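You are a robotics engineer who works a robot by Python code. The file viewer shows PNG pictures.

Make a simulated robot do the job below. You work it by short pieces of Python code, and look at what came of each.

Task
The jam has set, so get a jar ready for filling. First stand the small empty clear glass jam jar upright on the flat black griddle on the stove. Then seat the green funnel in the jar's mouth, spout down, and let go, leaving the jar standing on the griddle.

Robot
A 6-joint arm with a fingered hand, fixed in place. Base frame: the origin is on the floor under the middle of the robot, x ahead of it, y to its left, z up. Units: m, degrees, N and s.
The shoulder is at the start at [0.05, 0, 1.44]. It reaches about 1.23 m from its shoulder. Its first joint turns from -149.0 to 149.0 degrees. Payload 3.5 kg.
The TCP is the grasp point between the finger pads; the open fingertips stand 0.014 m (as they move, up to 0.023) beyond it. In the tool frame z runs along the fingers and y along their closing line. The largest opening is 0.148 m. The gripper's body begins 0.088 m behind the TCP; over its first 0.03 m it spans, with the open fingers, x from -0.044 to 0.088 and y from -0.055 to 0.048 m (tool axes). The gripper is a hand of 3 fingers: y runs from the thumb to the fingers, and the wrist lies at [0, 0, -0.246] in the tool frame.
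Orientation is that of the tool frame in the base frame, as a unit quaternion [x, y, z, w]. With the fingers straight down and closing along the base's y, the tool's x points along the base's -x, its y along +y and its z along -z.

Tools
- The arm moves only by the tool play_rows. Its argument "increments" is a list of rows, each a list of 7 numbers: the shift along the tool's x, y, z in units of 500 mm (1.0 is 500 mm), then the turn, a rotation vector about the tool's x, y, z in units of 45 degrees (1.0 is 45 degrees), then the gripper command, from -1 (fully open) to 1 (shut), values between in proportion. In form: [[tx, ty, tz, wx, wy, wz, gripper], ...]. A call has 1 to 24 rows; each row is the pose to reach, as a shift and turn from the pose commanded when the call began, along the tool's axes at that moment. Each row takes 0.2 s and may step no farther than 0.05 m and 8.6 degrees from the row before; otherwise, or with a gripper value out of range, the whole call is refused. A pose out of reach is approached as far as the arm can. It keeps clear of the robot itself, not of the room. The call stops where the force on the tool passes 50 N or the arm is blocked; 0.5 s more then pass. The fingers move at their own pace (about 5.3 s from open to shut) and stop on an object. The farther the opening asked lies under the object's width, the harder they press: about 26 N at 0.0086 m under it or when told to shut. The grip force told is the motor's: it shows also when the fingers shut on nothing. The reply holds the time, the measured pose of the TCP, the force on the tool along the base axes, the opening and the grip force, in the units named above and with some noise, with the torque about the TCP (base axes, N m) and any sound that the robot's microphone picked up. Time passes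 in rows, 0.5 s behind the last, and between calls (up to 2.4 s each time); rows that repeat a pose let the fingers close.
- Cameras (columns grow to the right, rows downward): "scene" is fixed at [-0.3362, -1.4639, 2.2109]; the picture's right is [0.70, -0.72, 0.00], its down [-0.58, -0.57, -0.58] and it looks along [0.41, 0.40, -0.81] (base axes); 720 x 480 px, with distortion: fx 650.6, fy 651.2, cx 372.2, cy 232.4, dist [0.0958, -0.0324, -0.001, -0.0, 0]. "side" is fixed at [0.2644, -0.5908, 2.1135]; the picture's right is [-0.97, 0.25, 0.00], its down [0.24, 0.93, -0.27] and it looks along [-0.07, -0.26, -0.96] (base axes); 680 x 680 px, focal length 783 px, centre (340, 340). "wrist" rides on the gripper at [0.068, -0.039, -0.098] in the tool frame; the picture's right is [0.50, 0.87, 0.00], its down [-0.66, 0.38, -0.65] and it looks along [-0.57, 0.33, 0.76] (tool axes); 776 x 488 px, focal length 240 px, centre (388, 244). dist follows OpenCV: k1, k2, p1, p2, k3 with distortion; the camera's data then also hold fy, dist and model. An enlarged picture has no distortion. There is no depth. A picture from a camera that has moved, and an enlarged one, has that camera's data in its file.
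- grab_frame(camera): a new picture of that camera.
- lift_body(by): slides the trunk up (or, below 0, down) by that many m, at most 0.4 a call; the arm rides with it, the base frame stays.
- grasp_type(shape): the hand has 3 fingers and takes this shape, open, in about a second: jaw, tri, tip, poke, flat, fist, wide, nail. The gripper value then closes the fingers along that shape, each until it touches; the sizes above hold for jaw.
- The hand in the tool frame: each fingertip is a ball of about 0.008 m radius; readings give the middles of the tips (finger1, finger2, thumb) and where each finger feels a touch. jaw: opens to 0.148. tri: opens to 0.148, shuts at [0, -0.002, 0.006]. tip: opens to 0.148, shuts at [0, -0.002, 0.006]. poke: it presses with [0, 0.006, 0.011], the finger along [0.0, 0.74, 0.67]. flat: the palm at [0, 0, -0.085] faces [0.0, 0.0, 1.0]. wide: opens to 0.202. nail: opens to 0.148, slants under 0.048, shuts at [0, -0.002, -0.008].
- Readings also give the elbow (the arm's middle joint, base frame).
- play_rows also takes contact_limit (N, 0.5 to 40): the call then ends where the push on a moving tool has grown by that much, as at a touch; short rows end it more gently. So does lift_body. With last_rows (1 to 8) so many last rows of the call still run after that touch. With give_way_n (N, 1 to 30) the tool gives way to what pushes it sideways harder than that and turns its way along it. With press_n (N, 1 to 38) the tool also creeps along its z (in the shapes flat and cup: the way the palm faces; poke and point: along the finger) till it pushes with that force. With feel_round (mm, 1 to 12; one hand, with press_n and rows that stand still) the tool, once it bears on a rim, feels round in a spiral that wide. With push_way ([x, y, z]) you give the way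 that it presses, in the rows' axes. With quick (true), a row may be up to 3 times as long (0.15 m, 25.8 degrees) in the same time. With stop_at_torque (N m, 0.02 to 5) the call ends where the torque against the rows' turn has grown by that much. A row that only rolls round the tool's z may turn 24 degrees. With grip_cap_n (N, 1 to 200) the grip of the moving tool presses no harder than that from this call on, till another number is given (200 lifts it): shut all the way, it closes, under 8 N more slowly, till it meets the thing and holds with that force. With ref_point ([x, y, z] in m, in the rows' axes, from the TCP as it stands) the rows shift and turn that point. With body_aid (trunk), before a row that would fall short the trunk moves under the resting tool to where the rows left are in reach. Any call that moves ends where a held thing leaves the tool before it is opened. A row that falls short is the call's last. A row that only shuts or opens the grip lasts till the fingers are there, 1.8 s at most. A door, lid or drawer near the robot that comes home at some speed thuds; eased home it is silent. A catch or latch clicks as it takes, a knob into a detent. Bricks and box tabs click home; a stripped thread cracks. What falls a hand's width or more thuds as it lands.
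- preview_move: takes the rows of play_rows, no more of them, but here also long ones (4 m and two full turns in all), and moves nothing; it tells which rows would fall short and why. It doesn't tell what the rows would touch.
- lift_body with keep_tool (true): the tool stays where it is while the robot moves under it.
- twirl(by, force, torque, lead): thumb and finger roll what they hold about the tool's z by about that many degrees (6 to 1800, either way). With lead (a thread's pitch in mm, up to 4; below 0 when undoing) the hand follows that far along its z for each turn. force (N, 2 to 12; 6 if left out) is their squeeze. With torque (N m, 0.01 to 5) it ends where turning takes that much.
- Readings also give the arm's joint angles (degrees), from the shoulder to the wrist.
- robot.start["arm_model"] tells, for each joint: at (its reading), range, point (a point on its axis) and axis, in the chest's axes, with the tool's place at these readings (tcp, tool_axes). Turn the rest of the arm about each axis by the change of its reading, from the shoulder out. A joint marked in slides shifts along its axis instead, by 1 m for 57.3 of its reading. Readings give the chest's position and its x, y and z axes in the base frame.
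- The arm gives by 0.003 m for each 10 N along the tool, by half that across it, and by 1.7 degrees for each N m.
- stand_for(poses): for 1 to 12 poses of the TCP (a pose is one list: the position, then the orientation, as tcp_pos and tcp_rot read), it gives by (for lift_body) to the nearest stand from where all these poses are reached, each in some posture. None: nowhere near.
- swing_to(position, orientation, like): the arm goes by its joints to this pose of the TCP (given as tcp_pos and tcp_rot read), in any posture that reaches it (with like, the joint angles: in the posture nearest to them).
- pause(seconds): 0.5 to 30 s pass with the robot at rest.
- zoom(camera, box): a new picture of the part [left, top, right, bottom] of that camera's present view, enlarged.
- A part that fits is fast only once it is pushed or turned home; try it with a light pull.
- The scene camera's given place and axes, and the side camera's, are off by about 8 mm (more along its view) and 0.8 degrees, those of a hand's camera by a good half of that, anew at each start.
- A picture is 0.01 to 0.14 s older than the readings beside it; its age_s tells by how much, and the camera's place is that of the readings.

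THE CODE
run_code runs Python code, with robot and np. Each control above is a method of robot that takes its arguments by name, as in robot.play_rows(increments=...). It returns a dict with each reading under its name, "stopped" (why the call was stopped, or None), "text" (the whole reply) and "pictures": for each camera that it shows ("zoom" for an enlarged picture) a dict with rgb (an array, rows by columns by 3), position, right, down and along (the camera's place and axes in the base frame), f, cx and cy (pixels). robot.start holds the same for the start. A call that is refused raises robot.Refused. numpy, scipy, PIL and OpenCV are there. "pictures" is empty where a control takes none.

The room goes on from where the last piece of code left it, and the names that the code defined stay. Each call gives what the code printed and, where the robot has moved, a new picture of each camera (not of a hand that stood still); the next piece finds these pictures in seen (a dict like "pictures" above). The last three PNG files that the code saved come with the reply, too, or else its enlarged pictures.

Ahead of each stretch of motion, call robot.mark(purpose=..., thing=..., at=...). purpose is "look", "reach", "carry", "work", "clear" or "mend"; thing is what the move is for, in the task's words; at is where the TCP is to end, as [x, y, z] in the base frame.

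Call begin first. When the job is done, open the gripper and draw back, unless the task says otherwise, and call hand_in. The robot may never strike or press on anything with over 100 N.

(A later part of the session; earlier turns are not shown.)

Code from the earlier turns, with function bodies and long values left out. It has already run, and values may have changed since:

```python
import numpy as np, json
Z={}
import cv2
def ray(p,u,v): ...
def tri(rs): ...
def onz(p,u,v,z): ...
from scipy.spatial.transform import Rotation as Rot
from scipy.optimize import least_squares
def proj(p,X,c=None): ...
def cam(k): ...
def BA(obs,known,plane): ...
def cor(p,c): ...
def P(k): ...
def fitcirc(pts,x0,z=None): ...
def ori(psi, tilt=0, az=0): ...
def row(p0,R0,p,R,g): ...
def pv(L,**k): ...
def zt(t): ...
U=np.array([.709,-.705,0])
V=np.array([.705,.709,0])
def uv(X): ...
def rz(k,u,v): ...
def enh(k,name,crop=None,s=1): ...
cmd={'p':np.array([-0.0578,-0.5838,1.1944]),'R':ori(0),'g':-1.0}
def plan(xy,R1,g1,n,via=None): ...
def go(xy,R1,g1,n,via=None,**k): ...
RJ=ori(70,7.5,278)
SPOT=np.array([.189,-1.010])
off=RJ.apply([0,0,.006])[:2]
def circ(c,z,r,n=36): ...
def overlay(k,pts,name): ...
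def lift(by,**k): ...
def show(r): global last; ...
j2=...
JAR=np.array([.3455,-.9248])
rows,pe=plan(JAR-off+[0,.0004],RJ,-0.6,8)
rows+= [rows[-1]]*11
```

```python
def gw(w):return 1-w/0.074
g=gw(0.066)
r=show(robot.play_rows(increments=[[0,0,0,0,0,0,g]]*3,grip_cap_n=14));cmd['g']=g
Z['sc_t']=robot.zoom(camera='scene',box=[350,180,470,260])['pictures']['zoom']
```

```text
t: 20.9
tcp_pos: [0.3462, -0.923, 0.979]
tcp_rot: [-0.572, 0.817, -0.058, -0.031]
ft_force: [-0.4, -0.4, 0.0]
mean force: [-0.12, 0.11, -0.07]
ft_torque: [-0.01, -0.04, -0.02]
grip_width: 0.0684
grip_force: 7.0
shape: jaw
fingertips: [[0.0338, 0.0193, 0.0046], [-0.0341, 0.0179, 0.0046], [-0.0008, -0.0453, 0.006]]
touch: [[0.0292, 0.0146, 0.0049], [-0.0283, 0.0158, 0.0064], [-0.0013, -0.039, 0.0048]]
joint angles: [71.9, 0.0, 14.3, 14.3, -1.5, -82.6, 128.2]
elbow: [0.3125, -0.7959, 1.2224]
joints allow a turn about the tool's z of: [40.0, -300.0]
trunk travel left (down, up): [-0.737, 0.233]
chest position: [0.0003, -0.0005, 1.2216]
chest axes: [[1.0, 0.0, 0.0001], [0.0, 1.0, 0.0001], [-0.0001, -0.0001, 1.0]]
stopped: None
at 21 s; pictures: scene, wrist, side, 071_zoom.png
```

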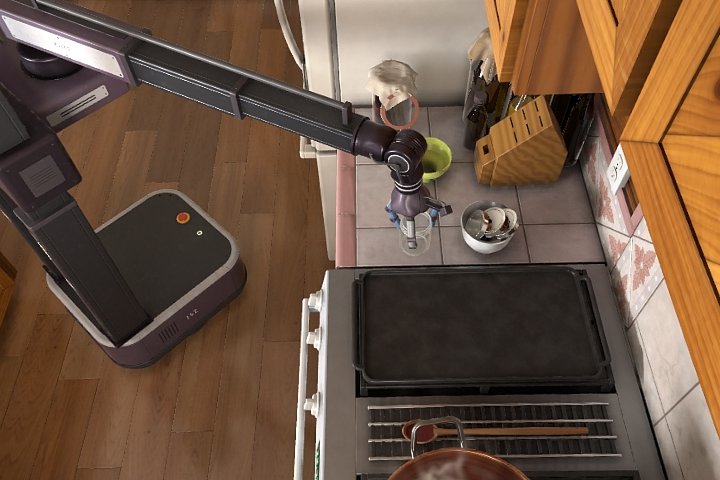

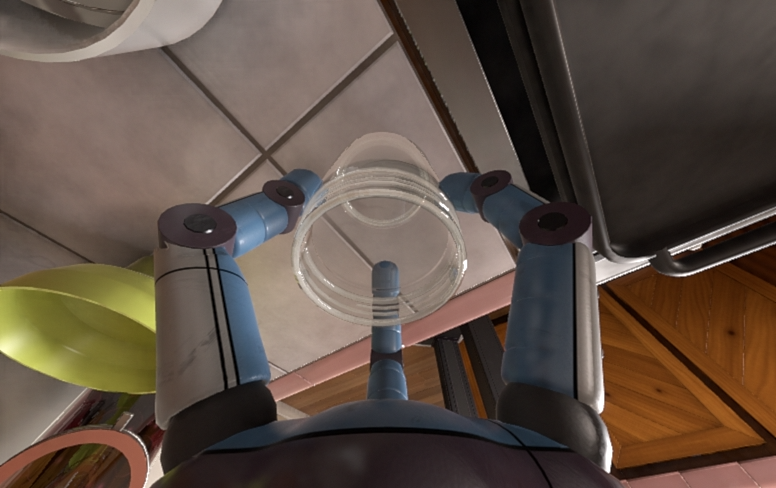

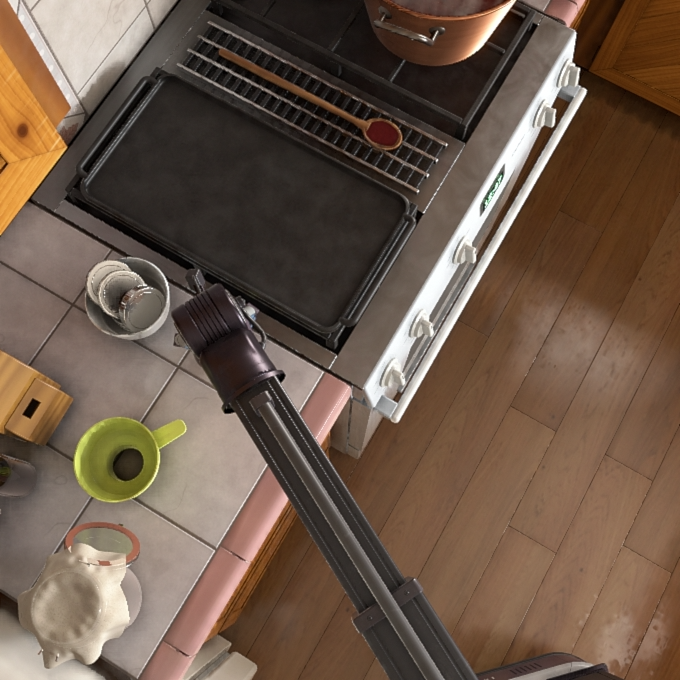

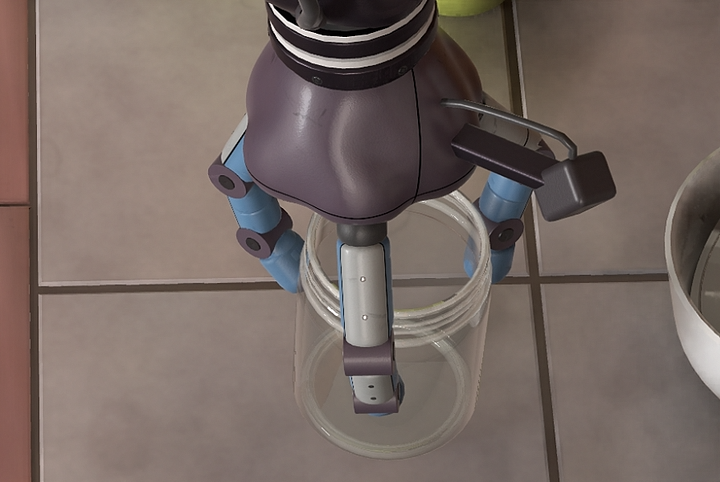

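```python
def center(r):
    T=Rot.from_quat(r['tcp_rot']).apply(r['fingertips'])+r['tcp_pos']
    s=least_squares(lambda x:np.linalg.norm(T[:,:2]-x[:2],axis=1)-x[2],[*T.mean(0)[:2],.05])
    return s.x,T[:,2]
print(center(r))
Z['w_g0']=seen['wrist']
joff=center(r)[0][:2]-cmd['p'][:2]
robot.mark(purpose='carry',thing='small empty clear glass jam jar',at=[*(SPOT-joff),1.02])
r=lift(0.08)
print(center(r))
Z['sc_t']=robot.zoom(camera='scene',box=[350,165,470,245])['pictures']['zoom']
```

```text
(array([ 0.3503, -0.9256,  0.0409]), array([0.9773, 0.9694, 0.9756]))
t: 22.4
tcp_pos: [0.3473, -0.9239, 1.0573]
tcp_rot: [-0.572, 0.817, -0.058, -0.03]
ft_force: [1.1, 0.0, -1.5]
ft_torque: [0.0, 0.04, -0.04]
grip_width: 0.0686
grip_force: 8.5
shape: jaw
fingertips: [[0.0338, 0.0193, 0.0046], [-0.0331, 0.0179, 0.0052], [0.0007, -0.0453, 0.0049]]
touch: [[0.0302, 0.0151, 0.0051], [-0.0282, 0.0161, 0.0056], [-0.0014, -0.0387, 0.0049]]
joint angles: [71.9, 0.0, 14.3, 14.3, -1.5, -82.6, 128.2]
elbow: [0.3105, -0.7941, 1.304]
trunk travel left (down, up): [-0.817, 0.153]
chest position: [-0.0001, -0.0006, 1.3019]
chest axes: [[1.0, 0.0, 0.0], [0.0, 1.0, 0.0003], [0.0, -0.0003, 1.0]]
stopped: None
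(array([ 0.3514, -0.9271,  0.0405]), array([1.0555, 1.0472, 1.0553]))
at 22 s; pictures: scene, wrist, side, 074_zoom.png
```

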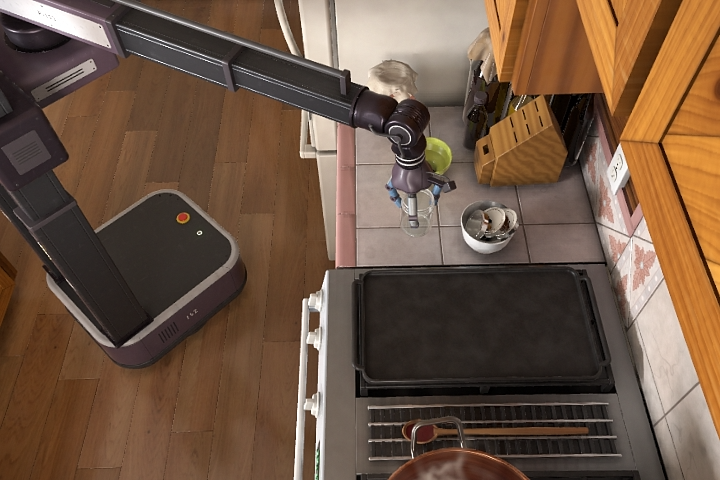

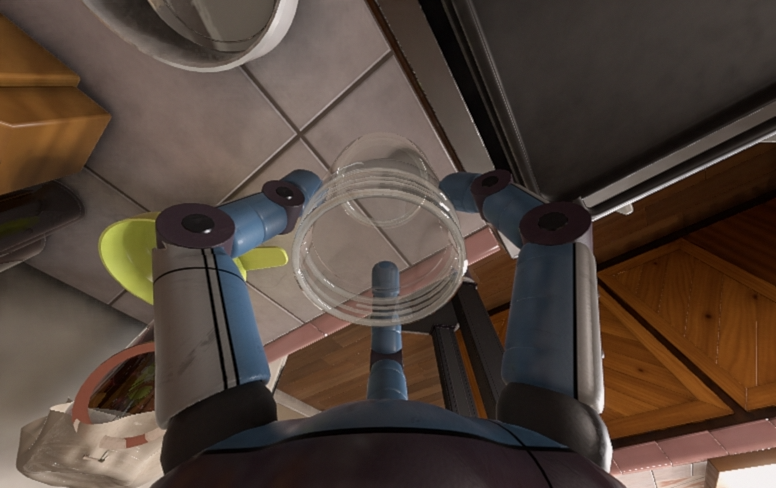

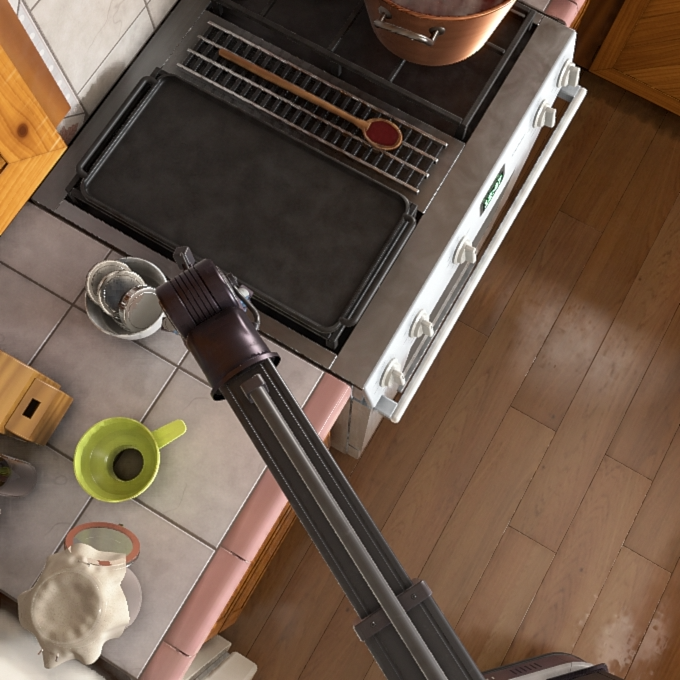

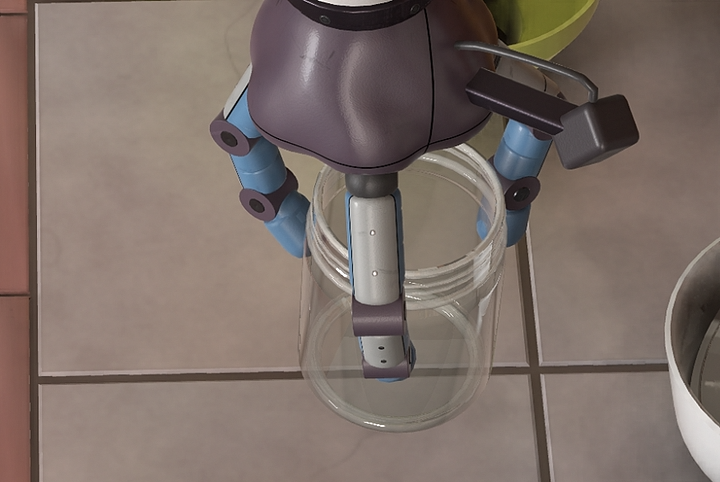

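```python
Z['wr_ga']=robot.zoom(camera='wrist',box=[456,0,776,201])['pictures']['zoom']
SPOT=np.array([.191,-1.010])
r=go(SPOT-joff,RJ,cmd['g'],9)
print(center(r))
from scipy.ndimage import gaussian_filter as gf, map_coordinates as mc
def patch(k,z,ur,vr):
    uu,vv=np.meshgrid(np.arange(*ur,.001),np.arange(*vr,.001))
    X=uu.ravel()[:,None]*U+vv.ravel()[:,None]*V+[0,0,z]
    q=proj(P(k),X);im=gf(Z[k]['rgb'].astype(float).mean(2),1.5)
    a=np.log(mc(im,[q[:,1],q[:,0]],order=1,mode='nearest').reshape(uu.shape)+5)
    a=gf(a,1.5)-gf(a,10);return (a-a.mean())/a.std()
for a,b,ur,vr in[('side_gc','sc_gc',(.81,.94),(-.72,-.55)),('wr_ga','sc_gc',(.81,.92),(-.64,-.55)),('wr_ga','side_gc',(.81,.92),(-.64,-.55))]:
    zs=np.arange(.93,.972,.001);sc=[(patch(a,z,ur,vr)*patch(b,z,ur,vr)).mean() for z in zs]
    print(a,b,zs[np.argmax(sc)],max(sc))
```

```text
cmd [ 0.1861 -1.008   1.0585]
t: 24.8
tcp_pos: [0.1885, -1.0087, 1.0578]
tcp_rot: [-0.572, 0.817, -0.058, -0.03]
ft_force: [0.3, 0.1, -1.8]
ft_torque: [0.02, 0.02, 0.02]
grip_width: 0.0686
grip_force: 8.2
shape: jaw
fingertips: [[0.0338, 0.0193, 0.0046], [-0.034, 0.0174, 0.0051], [0.0007, -0.0453, 0.0049]]
touch: [[0.029, 0.0159, 0.0045], [-0.0276, 0.0158, 0.0059], [-0.0008, -0.0389, 0.0049]]
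joint angles: [82.2, 0.0, 15.6, 15.6, -0.1, -82.5, 117.7]
elbow: [0.1677, -0.8788, 1.3064]
joints allow a turn about the tool's z of: [50.0, -290.0]
trunk travel left (down, up): [-0.817, 0.153]
chest position: [-0.0002, -0.0005, 1.3023]
chest axes: [[1.0, 0.0, 0.0], [0.0, 1.0, 0.0003], [0.0, -0.0003, 1.0]]
stopped: None
(array([ 0.1926, -1.0115,  0.0407]), array([1.056 , 1.0478, 1.0558]))
side_gc sc_gc 0.9530000000000001 0.9109053464697338
wr_ga sc_gc 0.9530000000000001 0.47951189744511546
wr_ga side_gc 0.9530000000000001 0.25338850159006643
at 25 s; pictures: scene, wrist, side, 076_zoom.png
```

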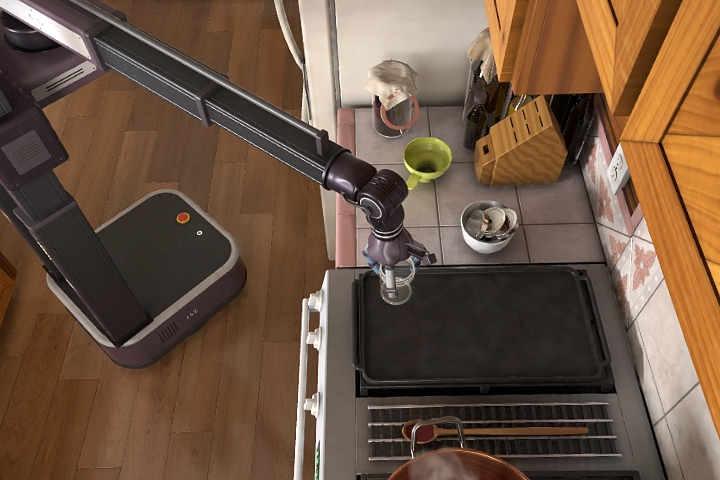

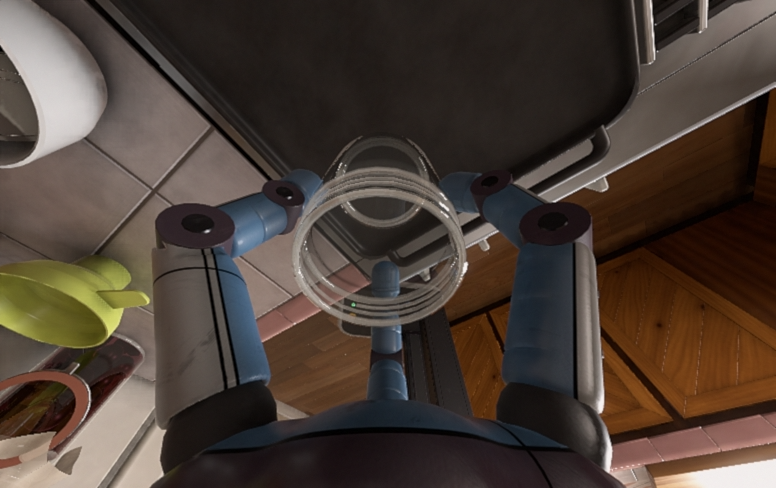

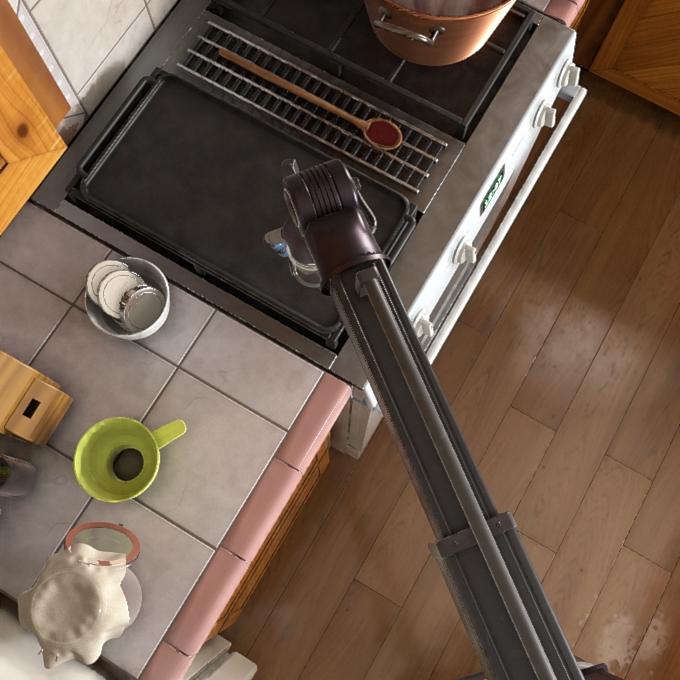

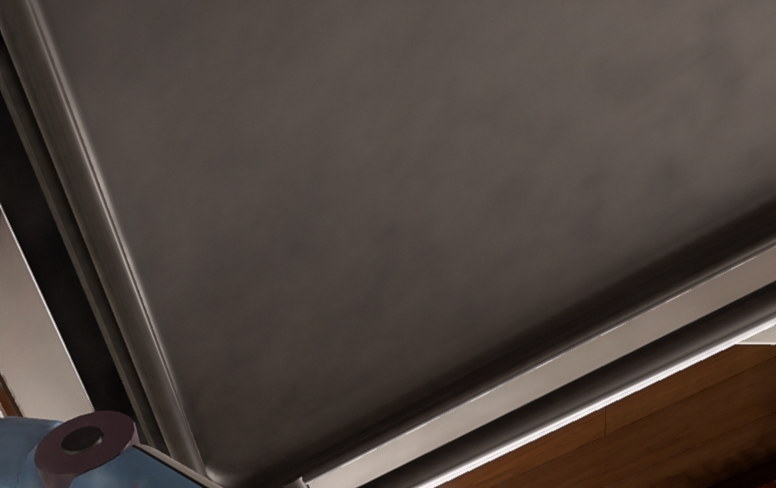

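```python
r=lift(-0.038,contact_limit=3)
print(center(r))
Z['sc_t']=robot.zoom(camera='scene',box=[335,245,455,325])['pictures']['zoom']
```

```text
t: 27.8
tcp_pos: [0.1862, -1.0079, 1.0209]
tcp_rot: [-0.572, 0.817, -0.058, -0.03]
ft_force: [0.0, -0.9, -0.6]
ft_torque: [0.01, 0.01, -0.05]
grip_width: 0.0686
grip_force: 8.2
shape: jaw
fingertips: [[0.0338, 0.0193, 0.0046], [-0.034, 0.0174, 0.0051], [0.0007, -0.0453, 0.0049]]
touch: [[0.029, 0.0146, 0.0058], [-0.0284, 0.0158, 0.0057], [-0.001, -0.0399, 0.0051]]
joint angles: [82.3, 0.0, 15.6, 15.6, -0.1, -82.4, 117.7]
elbow: [0.1692, -0.876, 1.2673]
trunk travel left (down, up): [-0.779, 0.191]
chest position: [0.0002, 0.0004, 1.2642]
chest axes: [[1.0, 0.0, 0.0], [0.0, 1.0, 0.0003], [0.0, -0.0003, 1.0]]
stopped: None
(array([ 0.1903, -1.0107,  0.0407]), array([1.0191, 1.0109, 1.0189]))
at 28 s; pictures: scene, wrist, side, 081_zoom.png
```

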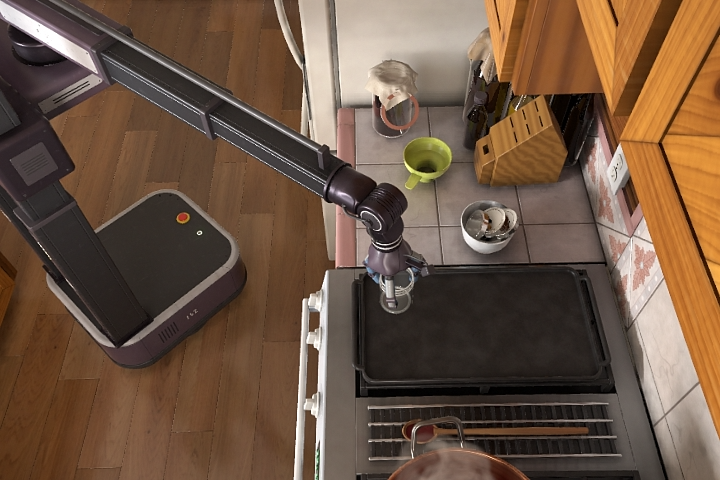

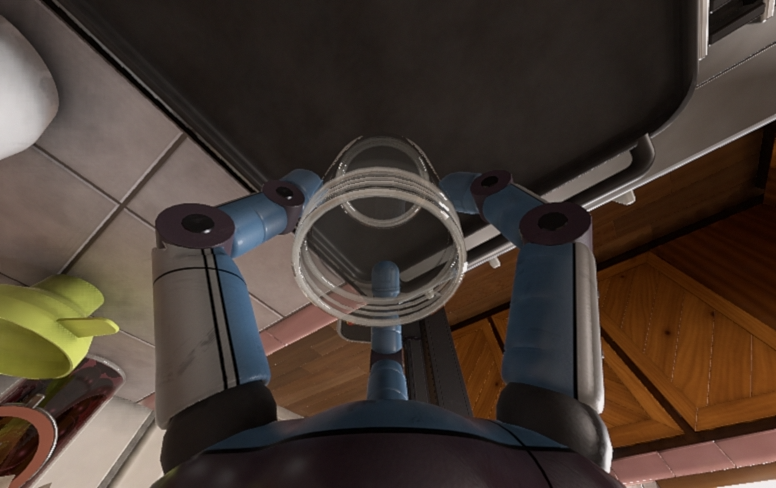

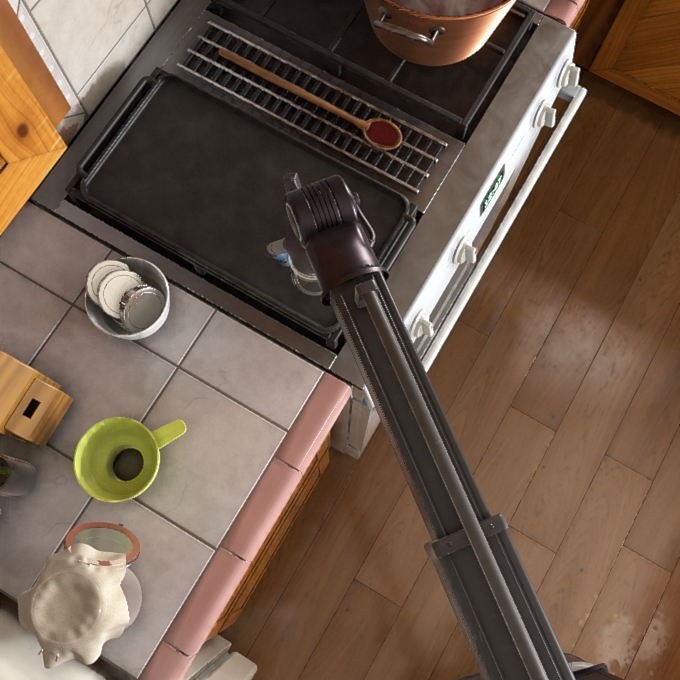

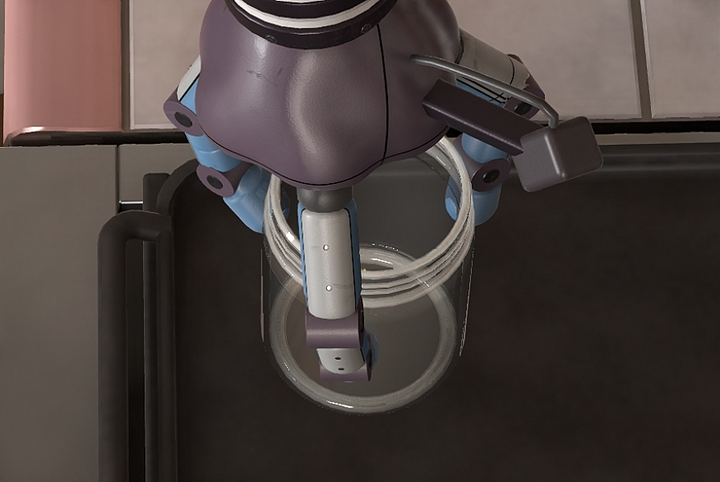

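```python
r=lift(-0.006,contact_limit=2.5)
print(center(r))
```

```text
t: 28.9
tcp_pos: [0.1858, -1.0085, 1.0171]
tcp_rot: [-0.572, 0.817, -0.058, -0.03]
ft_force: [-0.3, -0.1, -0.5]
ft_torque: [0.02, -0.01, 0.0]
grip_width: 0.0691
grip_force: 7.9
shape: jaw
fingertips: [[0.0338, 0.0193, 0.0046], [-0.0339, 0.0166, 0.005], [0.0007, -0.0453, 0.0049]]
touch: [[0.0292, 0.0155, 0.0044], [-0.0281, 0.0153, 0.0058], [-0.0015, -0.039, 0.0047]]
joint angles: [82.3, 0.0, 15.6, 15.6, -0.1, -82.4, 117.7]
elbow: [0.169, -0.8755, 1.2612]
trunk travel left (down, up): [-0.777, 0.193]
chest position: [0.0008, -0.0015, 1.261]
chest axes: [[1.0, -0.0001, 0.0], [0.0001, 1.0, 0.0004], [0.0, -0.0004, 1.0]]
stopped: the force on the tool changed by as much as was asked; the commanded pose is now the measured one
stopped: the force on the tool changed by as much as was asked; the commanded pose is now the measured one
(array([ 0.1899, -1.0117,  0.0405]), array([1.0153, 1.0072, 1.0151]))
at 29 s; pictures: scene, wrist, side
```

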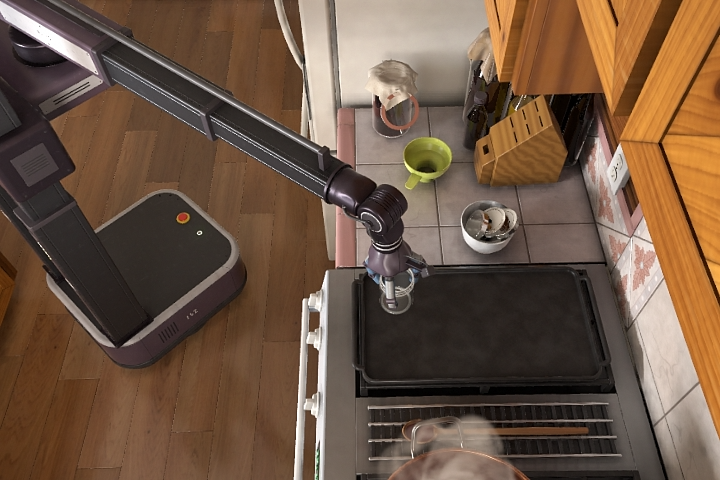

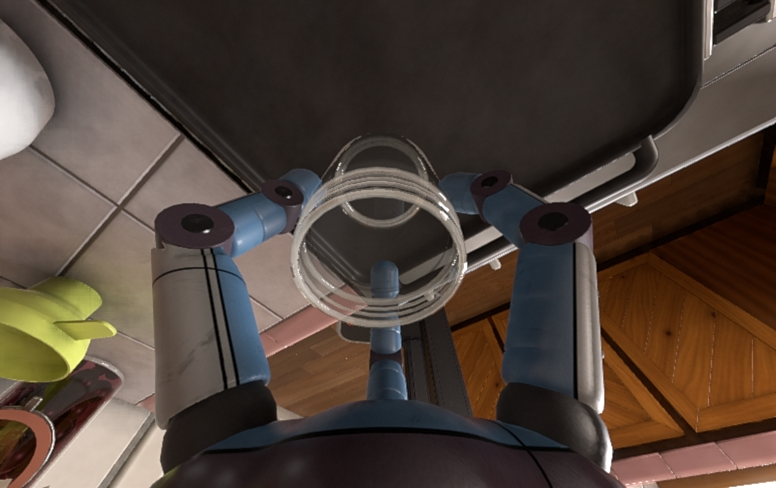

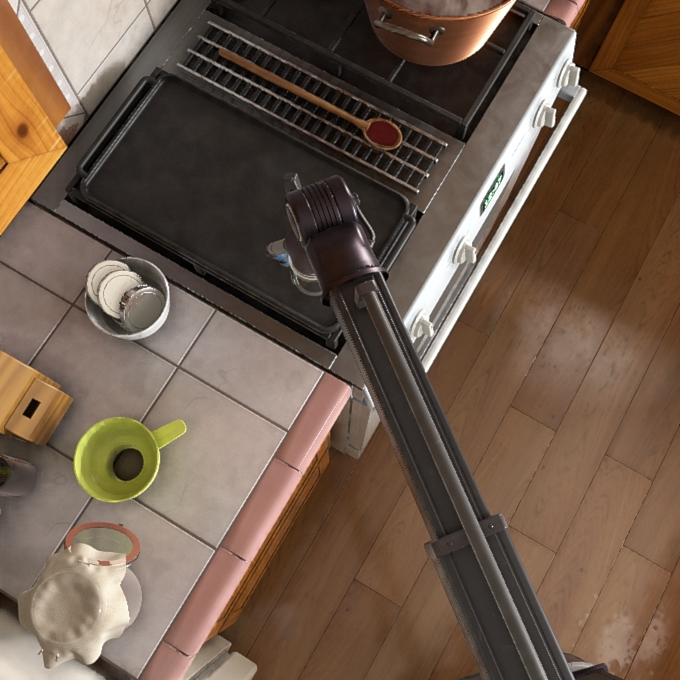

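```python
cmd['p']=np.array([.1861,-1.0082,1.0172])
robot.mark(purpose='clear',thing='small empty clear glass jam jar',at=[.186,-1.008,1.102])
g=gw(0.105)
r=show(robot.play_rows(increments=[[0,0,0,0,0,0,g]]));cmd['g']=g
r=lift(0.085)
Z['wr_j']=robot.zoom(camera='wrist',box=[278,105,498,243])['pictures']['zoom']
FC=np.array([.5358,-.8015])
RF=ori(106,4.5,301)
foff=RF.apply([0,-.001,.006])[:2]
robot.mark(purpose='reach',thing='green funnel',at=[*(FC-foff),0.979])
r=go(FC-foff,RF,-1,15)
Z['sc_j3']=robot.zoom(camera='scene',box=[335,245,455,325])['pictures']['zoom']
Z['side_j3']=robot.zoom(camera='side',box=[255,205,369,319])['pictures']['zoom']
```

```text
t: 30.7
tcp_pos: [0.1857, -1.0082, 1.0175]
tcp_rot: [-0.572, 0.817, -0.059, -0.031]
ft_force: [-0.7, -0.1, 0.3]
mean force: [0.14, 0.02, 0.03]
ft_torque: [-0.05, 0.02, 0.01]
grip_width: 0.1008
grip_force: 0.1
shape: jaw
fingertips: [[0.0518, 0.0304, 0.006], [-0.0529, 0.0302, 0.0053], [0.0, -0.0608, 0.0065]]
joint angles: [82.3, 0.0, 15.6, 15.6, -0.1, -82.4, 117.7]
elbow: [0.169, -0.8755, 1.2612]
joints allow a turn about the tool's z of: [50.0, -290.0]
trunk travel left (down, up): [-0.777, 0.193]
chest position: [0.0007, -0.0013, 1.261]
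chest axes: [[1.0, 0.0, 0.0001], [0.0, 1.0, 0.0001], [-0.0001, -0.0001, 1.0]]
stopped: None
t: 32.2
tcp_pos: [0.1866, -1.009, 1.1038]
tcp_rot: [-0.572, 0.817, -0.058, -0.03]
ft_force: [0.3, -0.2, 0.4]
ft_torque: [0.01, -0.01, 0.0]
grip_width: 0.1008
grip_force: 0.1
shape: jaw
fingertips: [[0.0518, 0.0304, 0.006], [-0.0529, 0.0302, 0.0053], [0.0, -0.0608, 0.0065]]
joint angles: [82.2, 0.0, 15.6, 15.6, -0.1, -82.4, 117.7]
elbow: [0.1656, -0.8755, 1.3484]
trunk travel left (down, up): [-0.862, 0.108]
chest position: [-0.0006, -0.0009, 1.3469]
chest axes: [[1.0, 0.0, 0.0001], [0.0, 1.0, 0.0002], [-0.0001, -0.0002, 1.0]]
stopped: None
cmd [ 0.5346 -0.8014  1.1009]
t: 35.7
tcp_pos: [0.533, -0.8016, 1.1025]
tcp_rot: [0.798, -0.601, 0.037, 0.018]
ft_force: [-0.7, -0.9, 0.0]
ft_torque: [-0.03, 0.01, -0.02]
grip_width: 0.1474
grip_force: 0.0
shape: jaw
fingertips: [[0.0709, 0.0404, 0.0056], [-0.0703, 0.0406, 0.0066], [0.0008, -0.0818, 0.0059]]
joint angles: [58.8, 0.0, 13.7, 13.7, -0.3, -85.3, 105.2]
elbow: [0.4712, -0.6991, 1.3519]
joints allow a turn about the tool's z of: [60.0, -270.0]
trunk travel left (down, up): [-0.862, 0.108]
chest position: [-0.0005, -0.0008, 1.3472]
chest axes: [[1.0, 0.0, 0.0], [0.0, 1.0, 0.0001], [0.0, -0.0001, 1.0]]
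stopped: None
at 36 s; pictures: scene, wrist, side, 087_zoom.png, 090_zoom.png, 091_zoom.png
```

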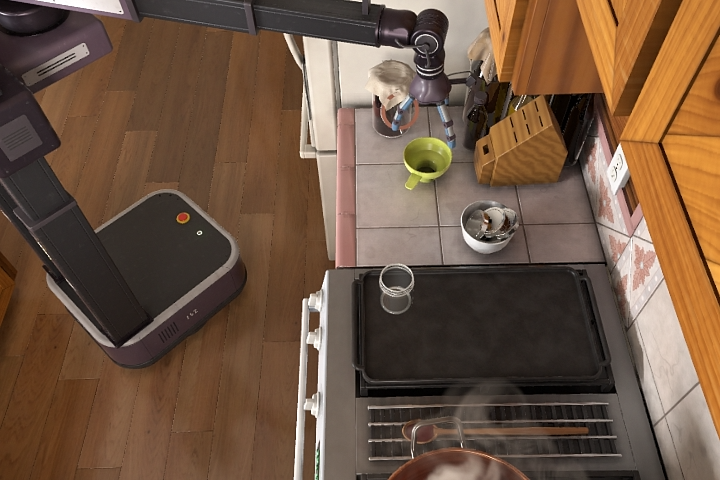

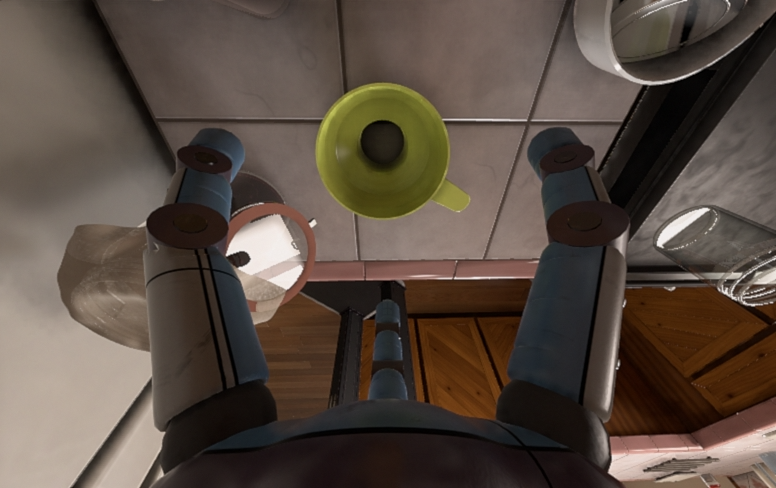

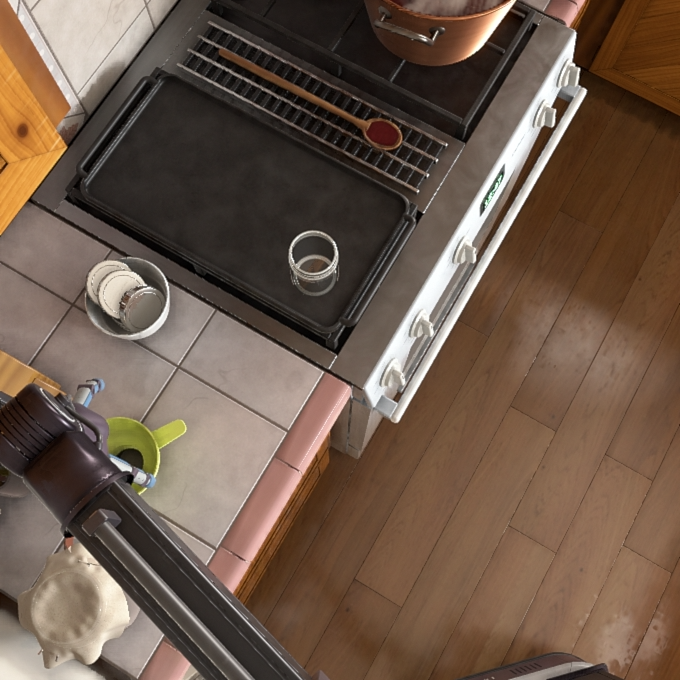

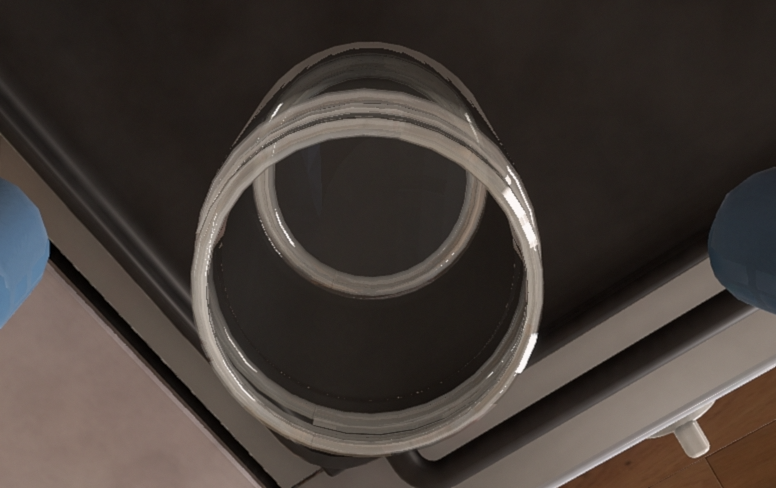

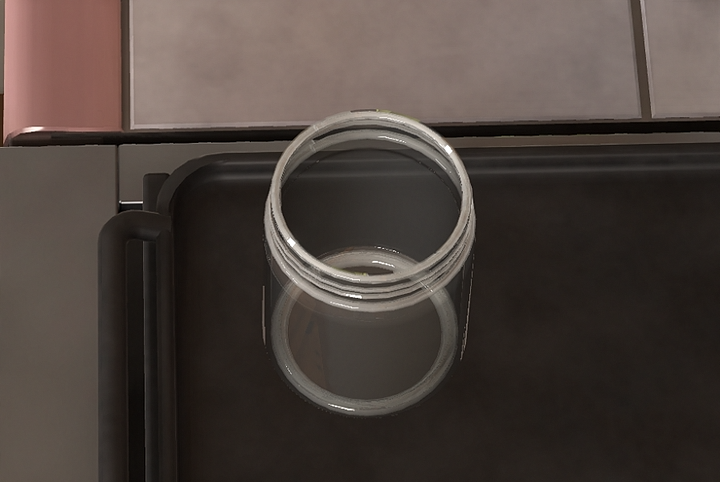

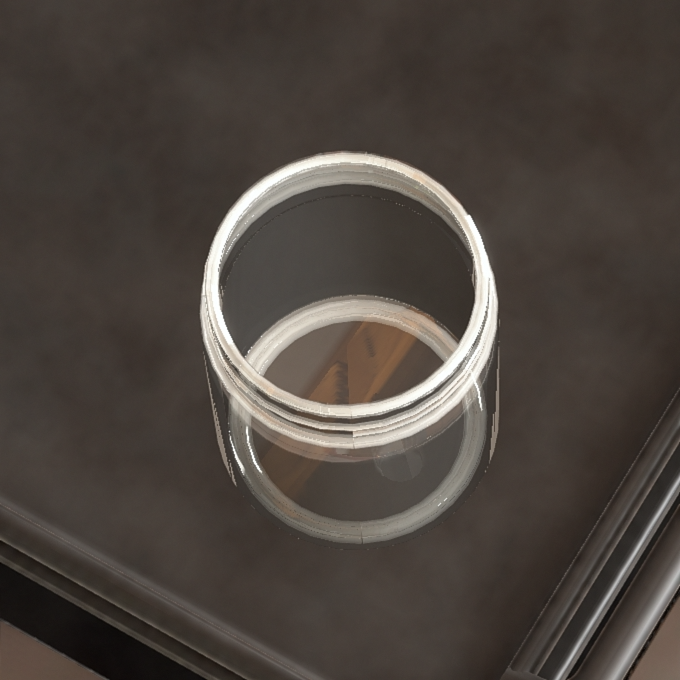

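```python
j3={'sc_j3':[(370,111),(270,195),(472,197),(372,284),(300,136),(442,135),(298,256),(444,257)],
'side_j3':[(348,152),(205,285),(490,285),(345,418),(245,192),(450,193),(246,378),(448,378)],
'wr_j':[(365,121),(195,290),(540,290),(368,455),(245,168),(490,170),(243,408),(490,408)]}
jx=fitcirc(j3,[.19,-1.01,1.05,.035]);print(jx);jx=jx[0]
for k in j3:print(k,fitcirc({k:j3[k]},jx,jx[2]))
Z['wr_f']=robot.zoom(camera='wrist',box=[263,72,513,229])['pictures']['zoom']
def green(k):
    hsv=cv2.cvtColor(Z[k]['rgb'],cv2.COLOR_RGB2HSV)
    m=((hsv[...,0]>22)&(hsv[...,0]<45)&(hsv[...,1]>95)).astype(np.uint8)
    cs,_=cv2.findContours(m,cv2.RETR_EXTERNAL,cv2.CHAIN_APPROX_NONE)
    return max(cs,key=cv2.contourArea)[:,0,:]+.5
c=green('wr_f')[::5]
for zz in(.983,.9847,.987):
    X=np.array([onz(P('wr_f'),u,v,zz) for u,v in c])
    s=least_squares(lambda x:np.linalg.norm(X[:,:2]-x[:2],axis=1)-x[2],[*FC,.06],loss='cauchy',f_scale=.0005);print(zz,s.x)
overlay('wr_f',[circ(FC,.9847,.0608),circ(FC,.91,.0245)],'a.png')
print(center(r))
```

```text
(array([ 0.1912, -1.0122,  1.0524,  0.0344]), np.float64(0.0010825012863153946))
sc_j3 (array([ 0.1913, -1.0128,  1.0524,  0.0346]), np.float64(0.0004448793883791574))
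side_j3 (array([ 0.1906, -1.0123,  1.0524,  0.0346]), np.float64(0.0002068170206709699))
wr_j (array([ 0.1916, -1.0115,  1.0524,  0.034 ]), np.float64(0.000508342554633591))
0.983 [ 0.5334 -0.8     0.0616]
0.9847 [ 0.5338 -0.8003  0.0612]
0.987 [ 0.5343 -0.8008  0.0605]
(array([ 0.5337, -0.8022,  0.0814]), array([1.102 , 1.0896, 1.098 ]))
at 36 s; pictures: a.png
```

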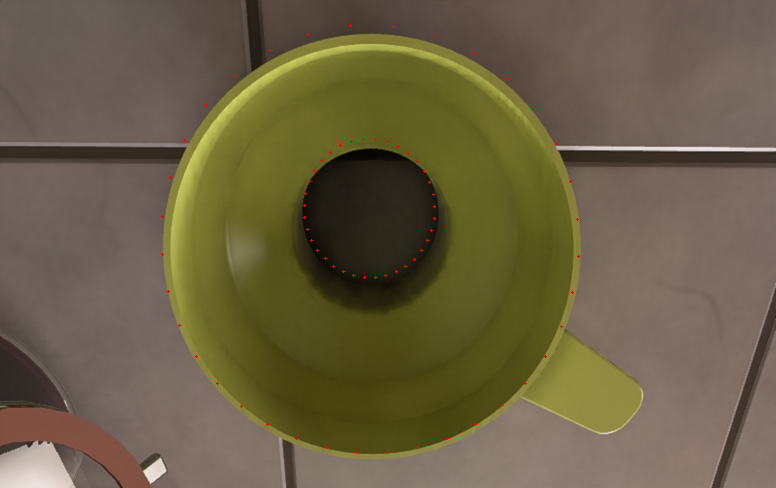

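```python
JM=jx.copy()
r=lift(-0.1225)
print(center(r))
Z['sc_t']=robot.zoom(camera='scene',box=[367,115,487,195])['pictures']['zoom']
```

```text
t: 37.6
tcp_pos: [0.5339, -0.8034, 0.9781]
tcp_rot: [0.798, -0.601, 0.037, 0.018]
ft_force: [-0.3, 0.4, 0.3]
ft_torque: [-0.01, 0.01, 0.03]
grip_width: 0.1474
grip_force: 0.1
shape: jaw
fingertips: [[0.0709, 0.0404, 0.0056], [-0.0703, 0.0406, 0.0066], [0.0008, -0.0818, 0.0059]]
joint angles: [58.8, 0.0, 13.7, 13.7, -0.3, -85.4, 105.2]
elbow: [0.4707, -0.6982, 1.2262]
trunk travel left (down, up): [-0.739, 0.231]
chest position: [-0.0008, 0.0005, 1.224]
chest axes: [[1.0, 0.0, 0.0], [0.0, 1.0, 0.0001], [0.0, -0.0001, 1.0]]
stopped: None
(array([ 0.5346, -0.804 ,  0.0814]), array([0.9776, 0.9652, 0.9736]))
at 38 s; pictures: scene, wrist, side, 095_zoom.png
```

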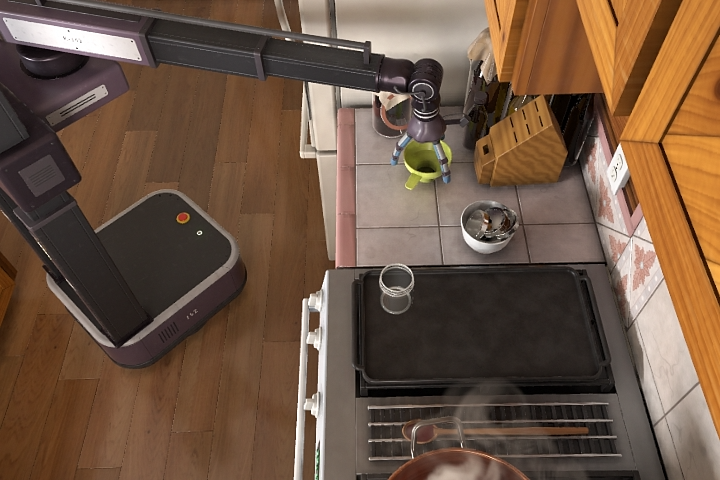

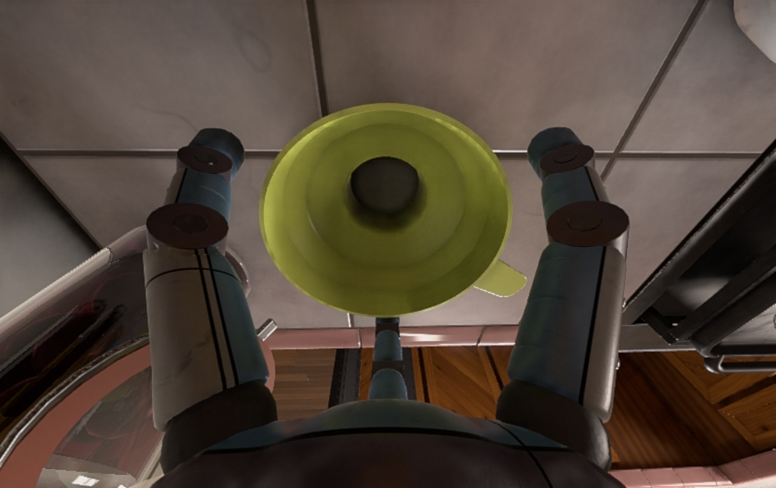

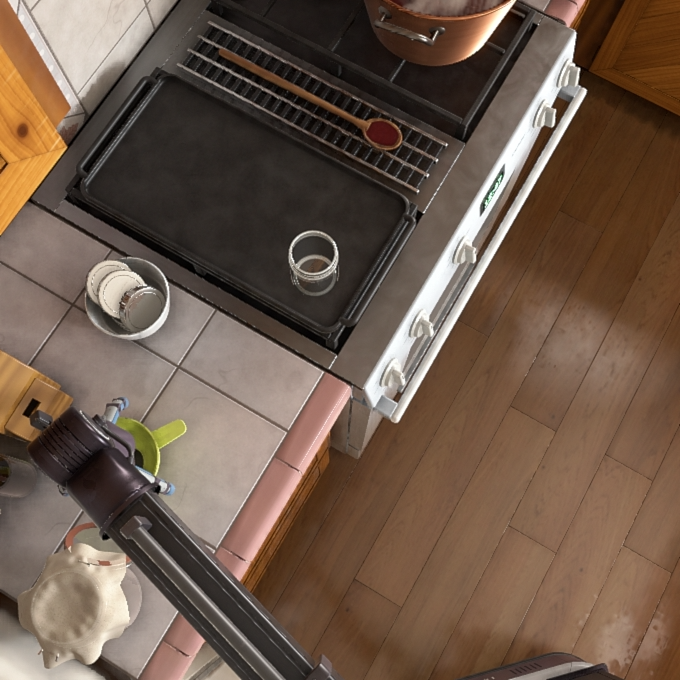

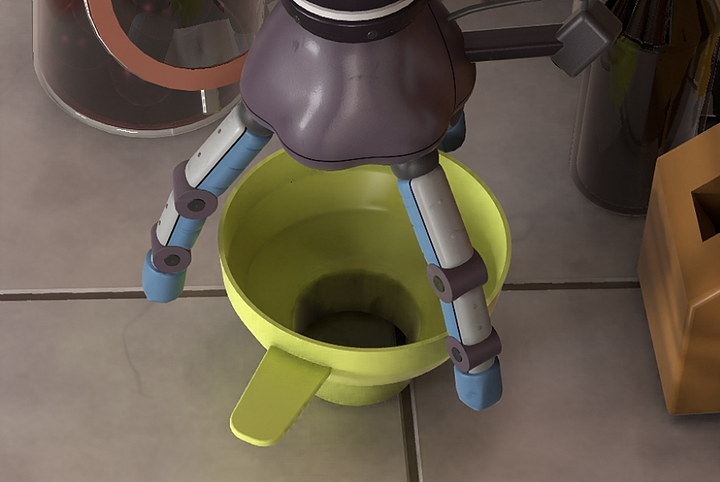

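```python
Z['wr_f0']=robot.zoom(camera='wrist',box=[198,90,578,329])['pictures']['zoom']
c=green('wr_f0')[::5]
for zz in(.983,.9847,.987):
    X=np.array([onz(P('wr_f0'),u,v,zz) for u,v in c])
    s=least_squares(lambda x:np.linalg.norm(X[:,:2]-x[:2],axis=1)-x[2],[*FC,.06],loss='cauchy',f_scale=.0005);print(zz,s.x)
g=gw(0.1125)
r=show(robot.play_rows(increments=[[0,0,0,0,0,0,g]]*3,grip_cap_n=7));cmd['g']=g
print(center(r))
Z['wr_f1']=robot.zoom(camera='wrist',box=[198,90,578,329])['pictures']['zoom']
Z['sc_t']=robot.zoom(camera='scene',box=[367,115,487,195])['pictures']['zoom']
```

```text
0.983 [ 0.5318 -0.7988  0.0631]
0.9847 [ 0.5327 -0.7996  0.0621]
0.987 [ 0.534  -0.8007  0.0607]
t: 39.6
tcp_pos: [0.534, -0.8034, 0.9782]
tcp_rot: [0.798, -0.601, 0.037, 0.017]
ft_force: [-0.7, 0.0, -0.3]
mean force: [0.0, -0.01, -0.03]
ft_torque: [-0.01, -0.01, 0.0]
grip_width: 0.1118
grip_force: 0.9
shape: jaw
fingertips: [[0.0543, 0.0312, 0.0055], [-0.0541, 0.0313, 0.0067], [0.0004, -0.0693, 0.0056]]
touch: [[0.0493, 0.0286, 0.0046], [-0.0509, 0.0269, 0.0015], [0.0026, -0.0627, -0.0101]]
joint angles: [58.8, 0.0, 13.7, 13.7, -0.3, -85.4, 105.2]
elbow: [0.4707, -0.6982, 1.2262]
joints allow a turn about the tool's z of: [60.0, -270.0]
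trunk travel left (down, up): [-0.739, 0.231]
chest position: [-0.0008, 0.0005, 1.2242]
chest axes: [[1.0, 0.0, 0.0], [0.0, 1.0, 0.0001], [0.0, -0.0001, 1.0]]
stopped: None
(array([ 0.5386, -0.8027,  0.0648]), array([0.9765, 0.9667, 0.9739]))
at 40 s; pictures: scene, wrist, side, 097_zoom.png, 099_zoom.png, 100_zoom.png
```

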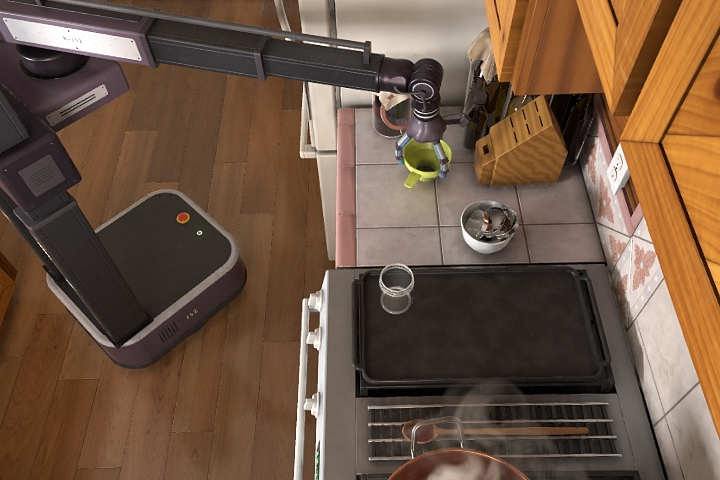

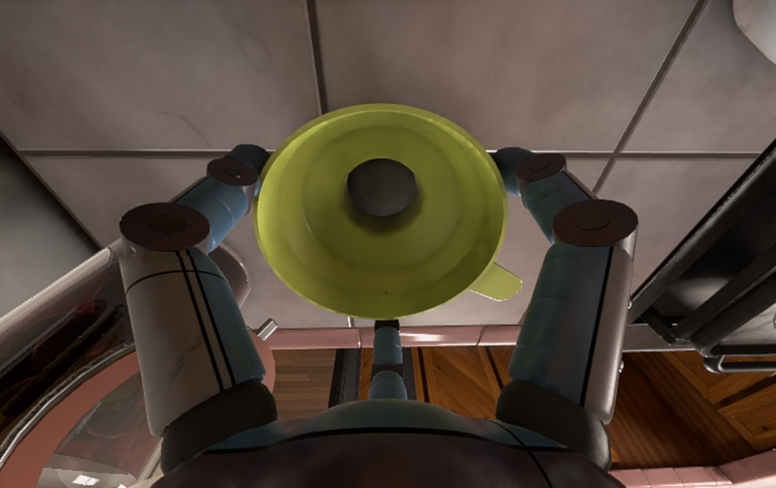

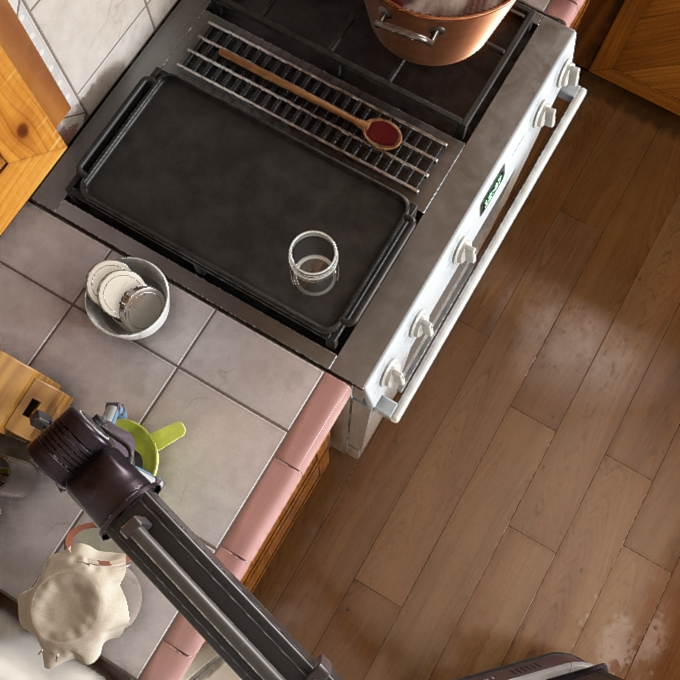

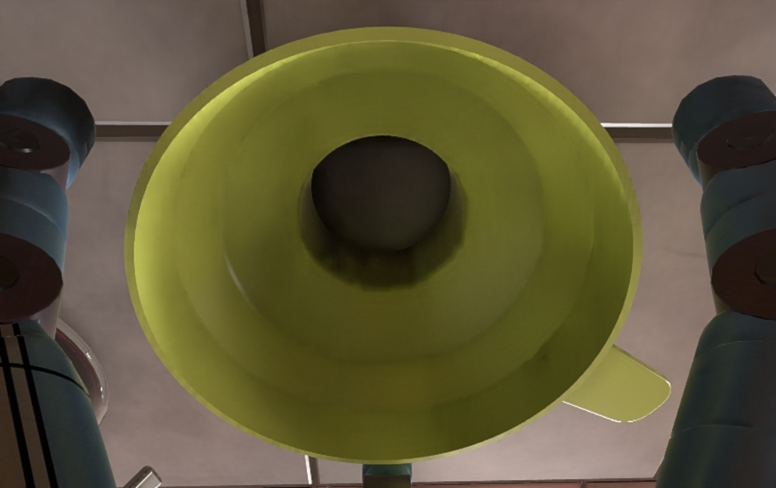

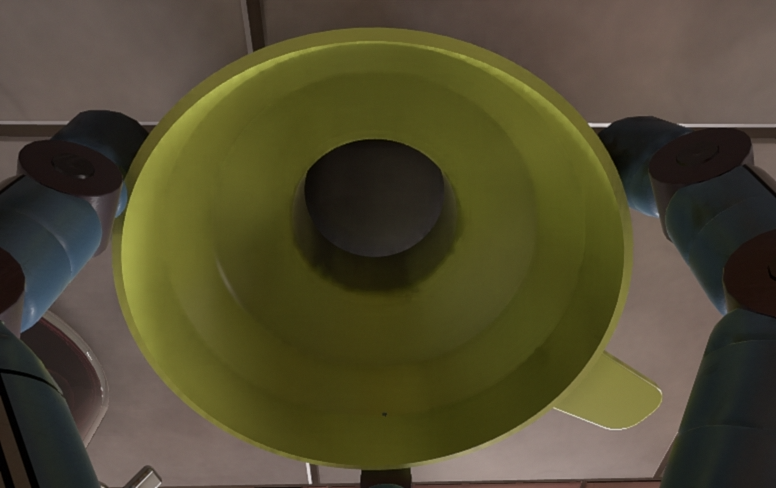

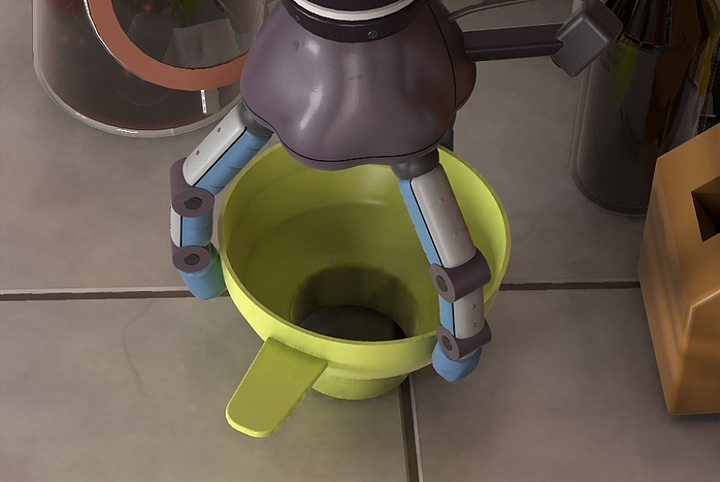

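```python
g=gw(0.1092)
r=show(robot.play_rows(increments=[[0,0,0,0,0,0,g]]*2,grip_cap_n=5));cmd['g']=g
print(center(r))
Z['wr_f1']=robot.zoom(camera='wrist',box=[198,90,578,329])['pictures']['zoom']
Z['sc_t']=robot.zoom(camera='scene',box=[367,115,487,195])['pictures']['zoom']
```

```text
t: 40.5
tcp_pos: [0.534, -0.8034, 0.9783]
tcp_rot: [0.798, -0.601, 0.037, 0.017]
ft_force: [0.6, 0.9, 0.4]
mean force: [0.13, -0.08, -0.08]
ft_torque: [-0.02, -0.03, 0.01]
grip_width: 0.1108
grip_force: 5.3
shape: jaw
fingertips: [[0.0544, 0.0312, 0.0057], [-0.0544, 0.0306, 0.0064], [0.0003, -0.0674, 0.0061]]
touch: [[0.0483, 0.0285, 0.0038], [-0.0509, 0.0274, 0.0023], [0.0011, -0.0624, -0.0084]]
joint angles: [58.8, 0.0, 13.7, 13.7, -0.3, -85.4, 105.2]
elbow: [0.4707, -0.6982, 1.2262]
joints allow a turn about the tool's z of: [60.0, -270.0]
trunk travel left (down, up): [-0.739, 0.231]
chest position: [-0.0008, 0.0005, 1.2242]
chest axes: [[1.0, 0.0, 0.0], [0.0, 1.0, 0.0001], [0.0, -0.0001, 1.0]]
stopped: None
(array([ 0.5375, -0.8032,  0.0641]), array([0.9764, 0.9671, 0.9734]))
at 41 s; pictures: scene, wrist, side, 103_zoom.png, 104_zoom.png
```

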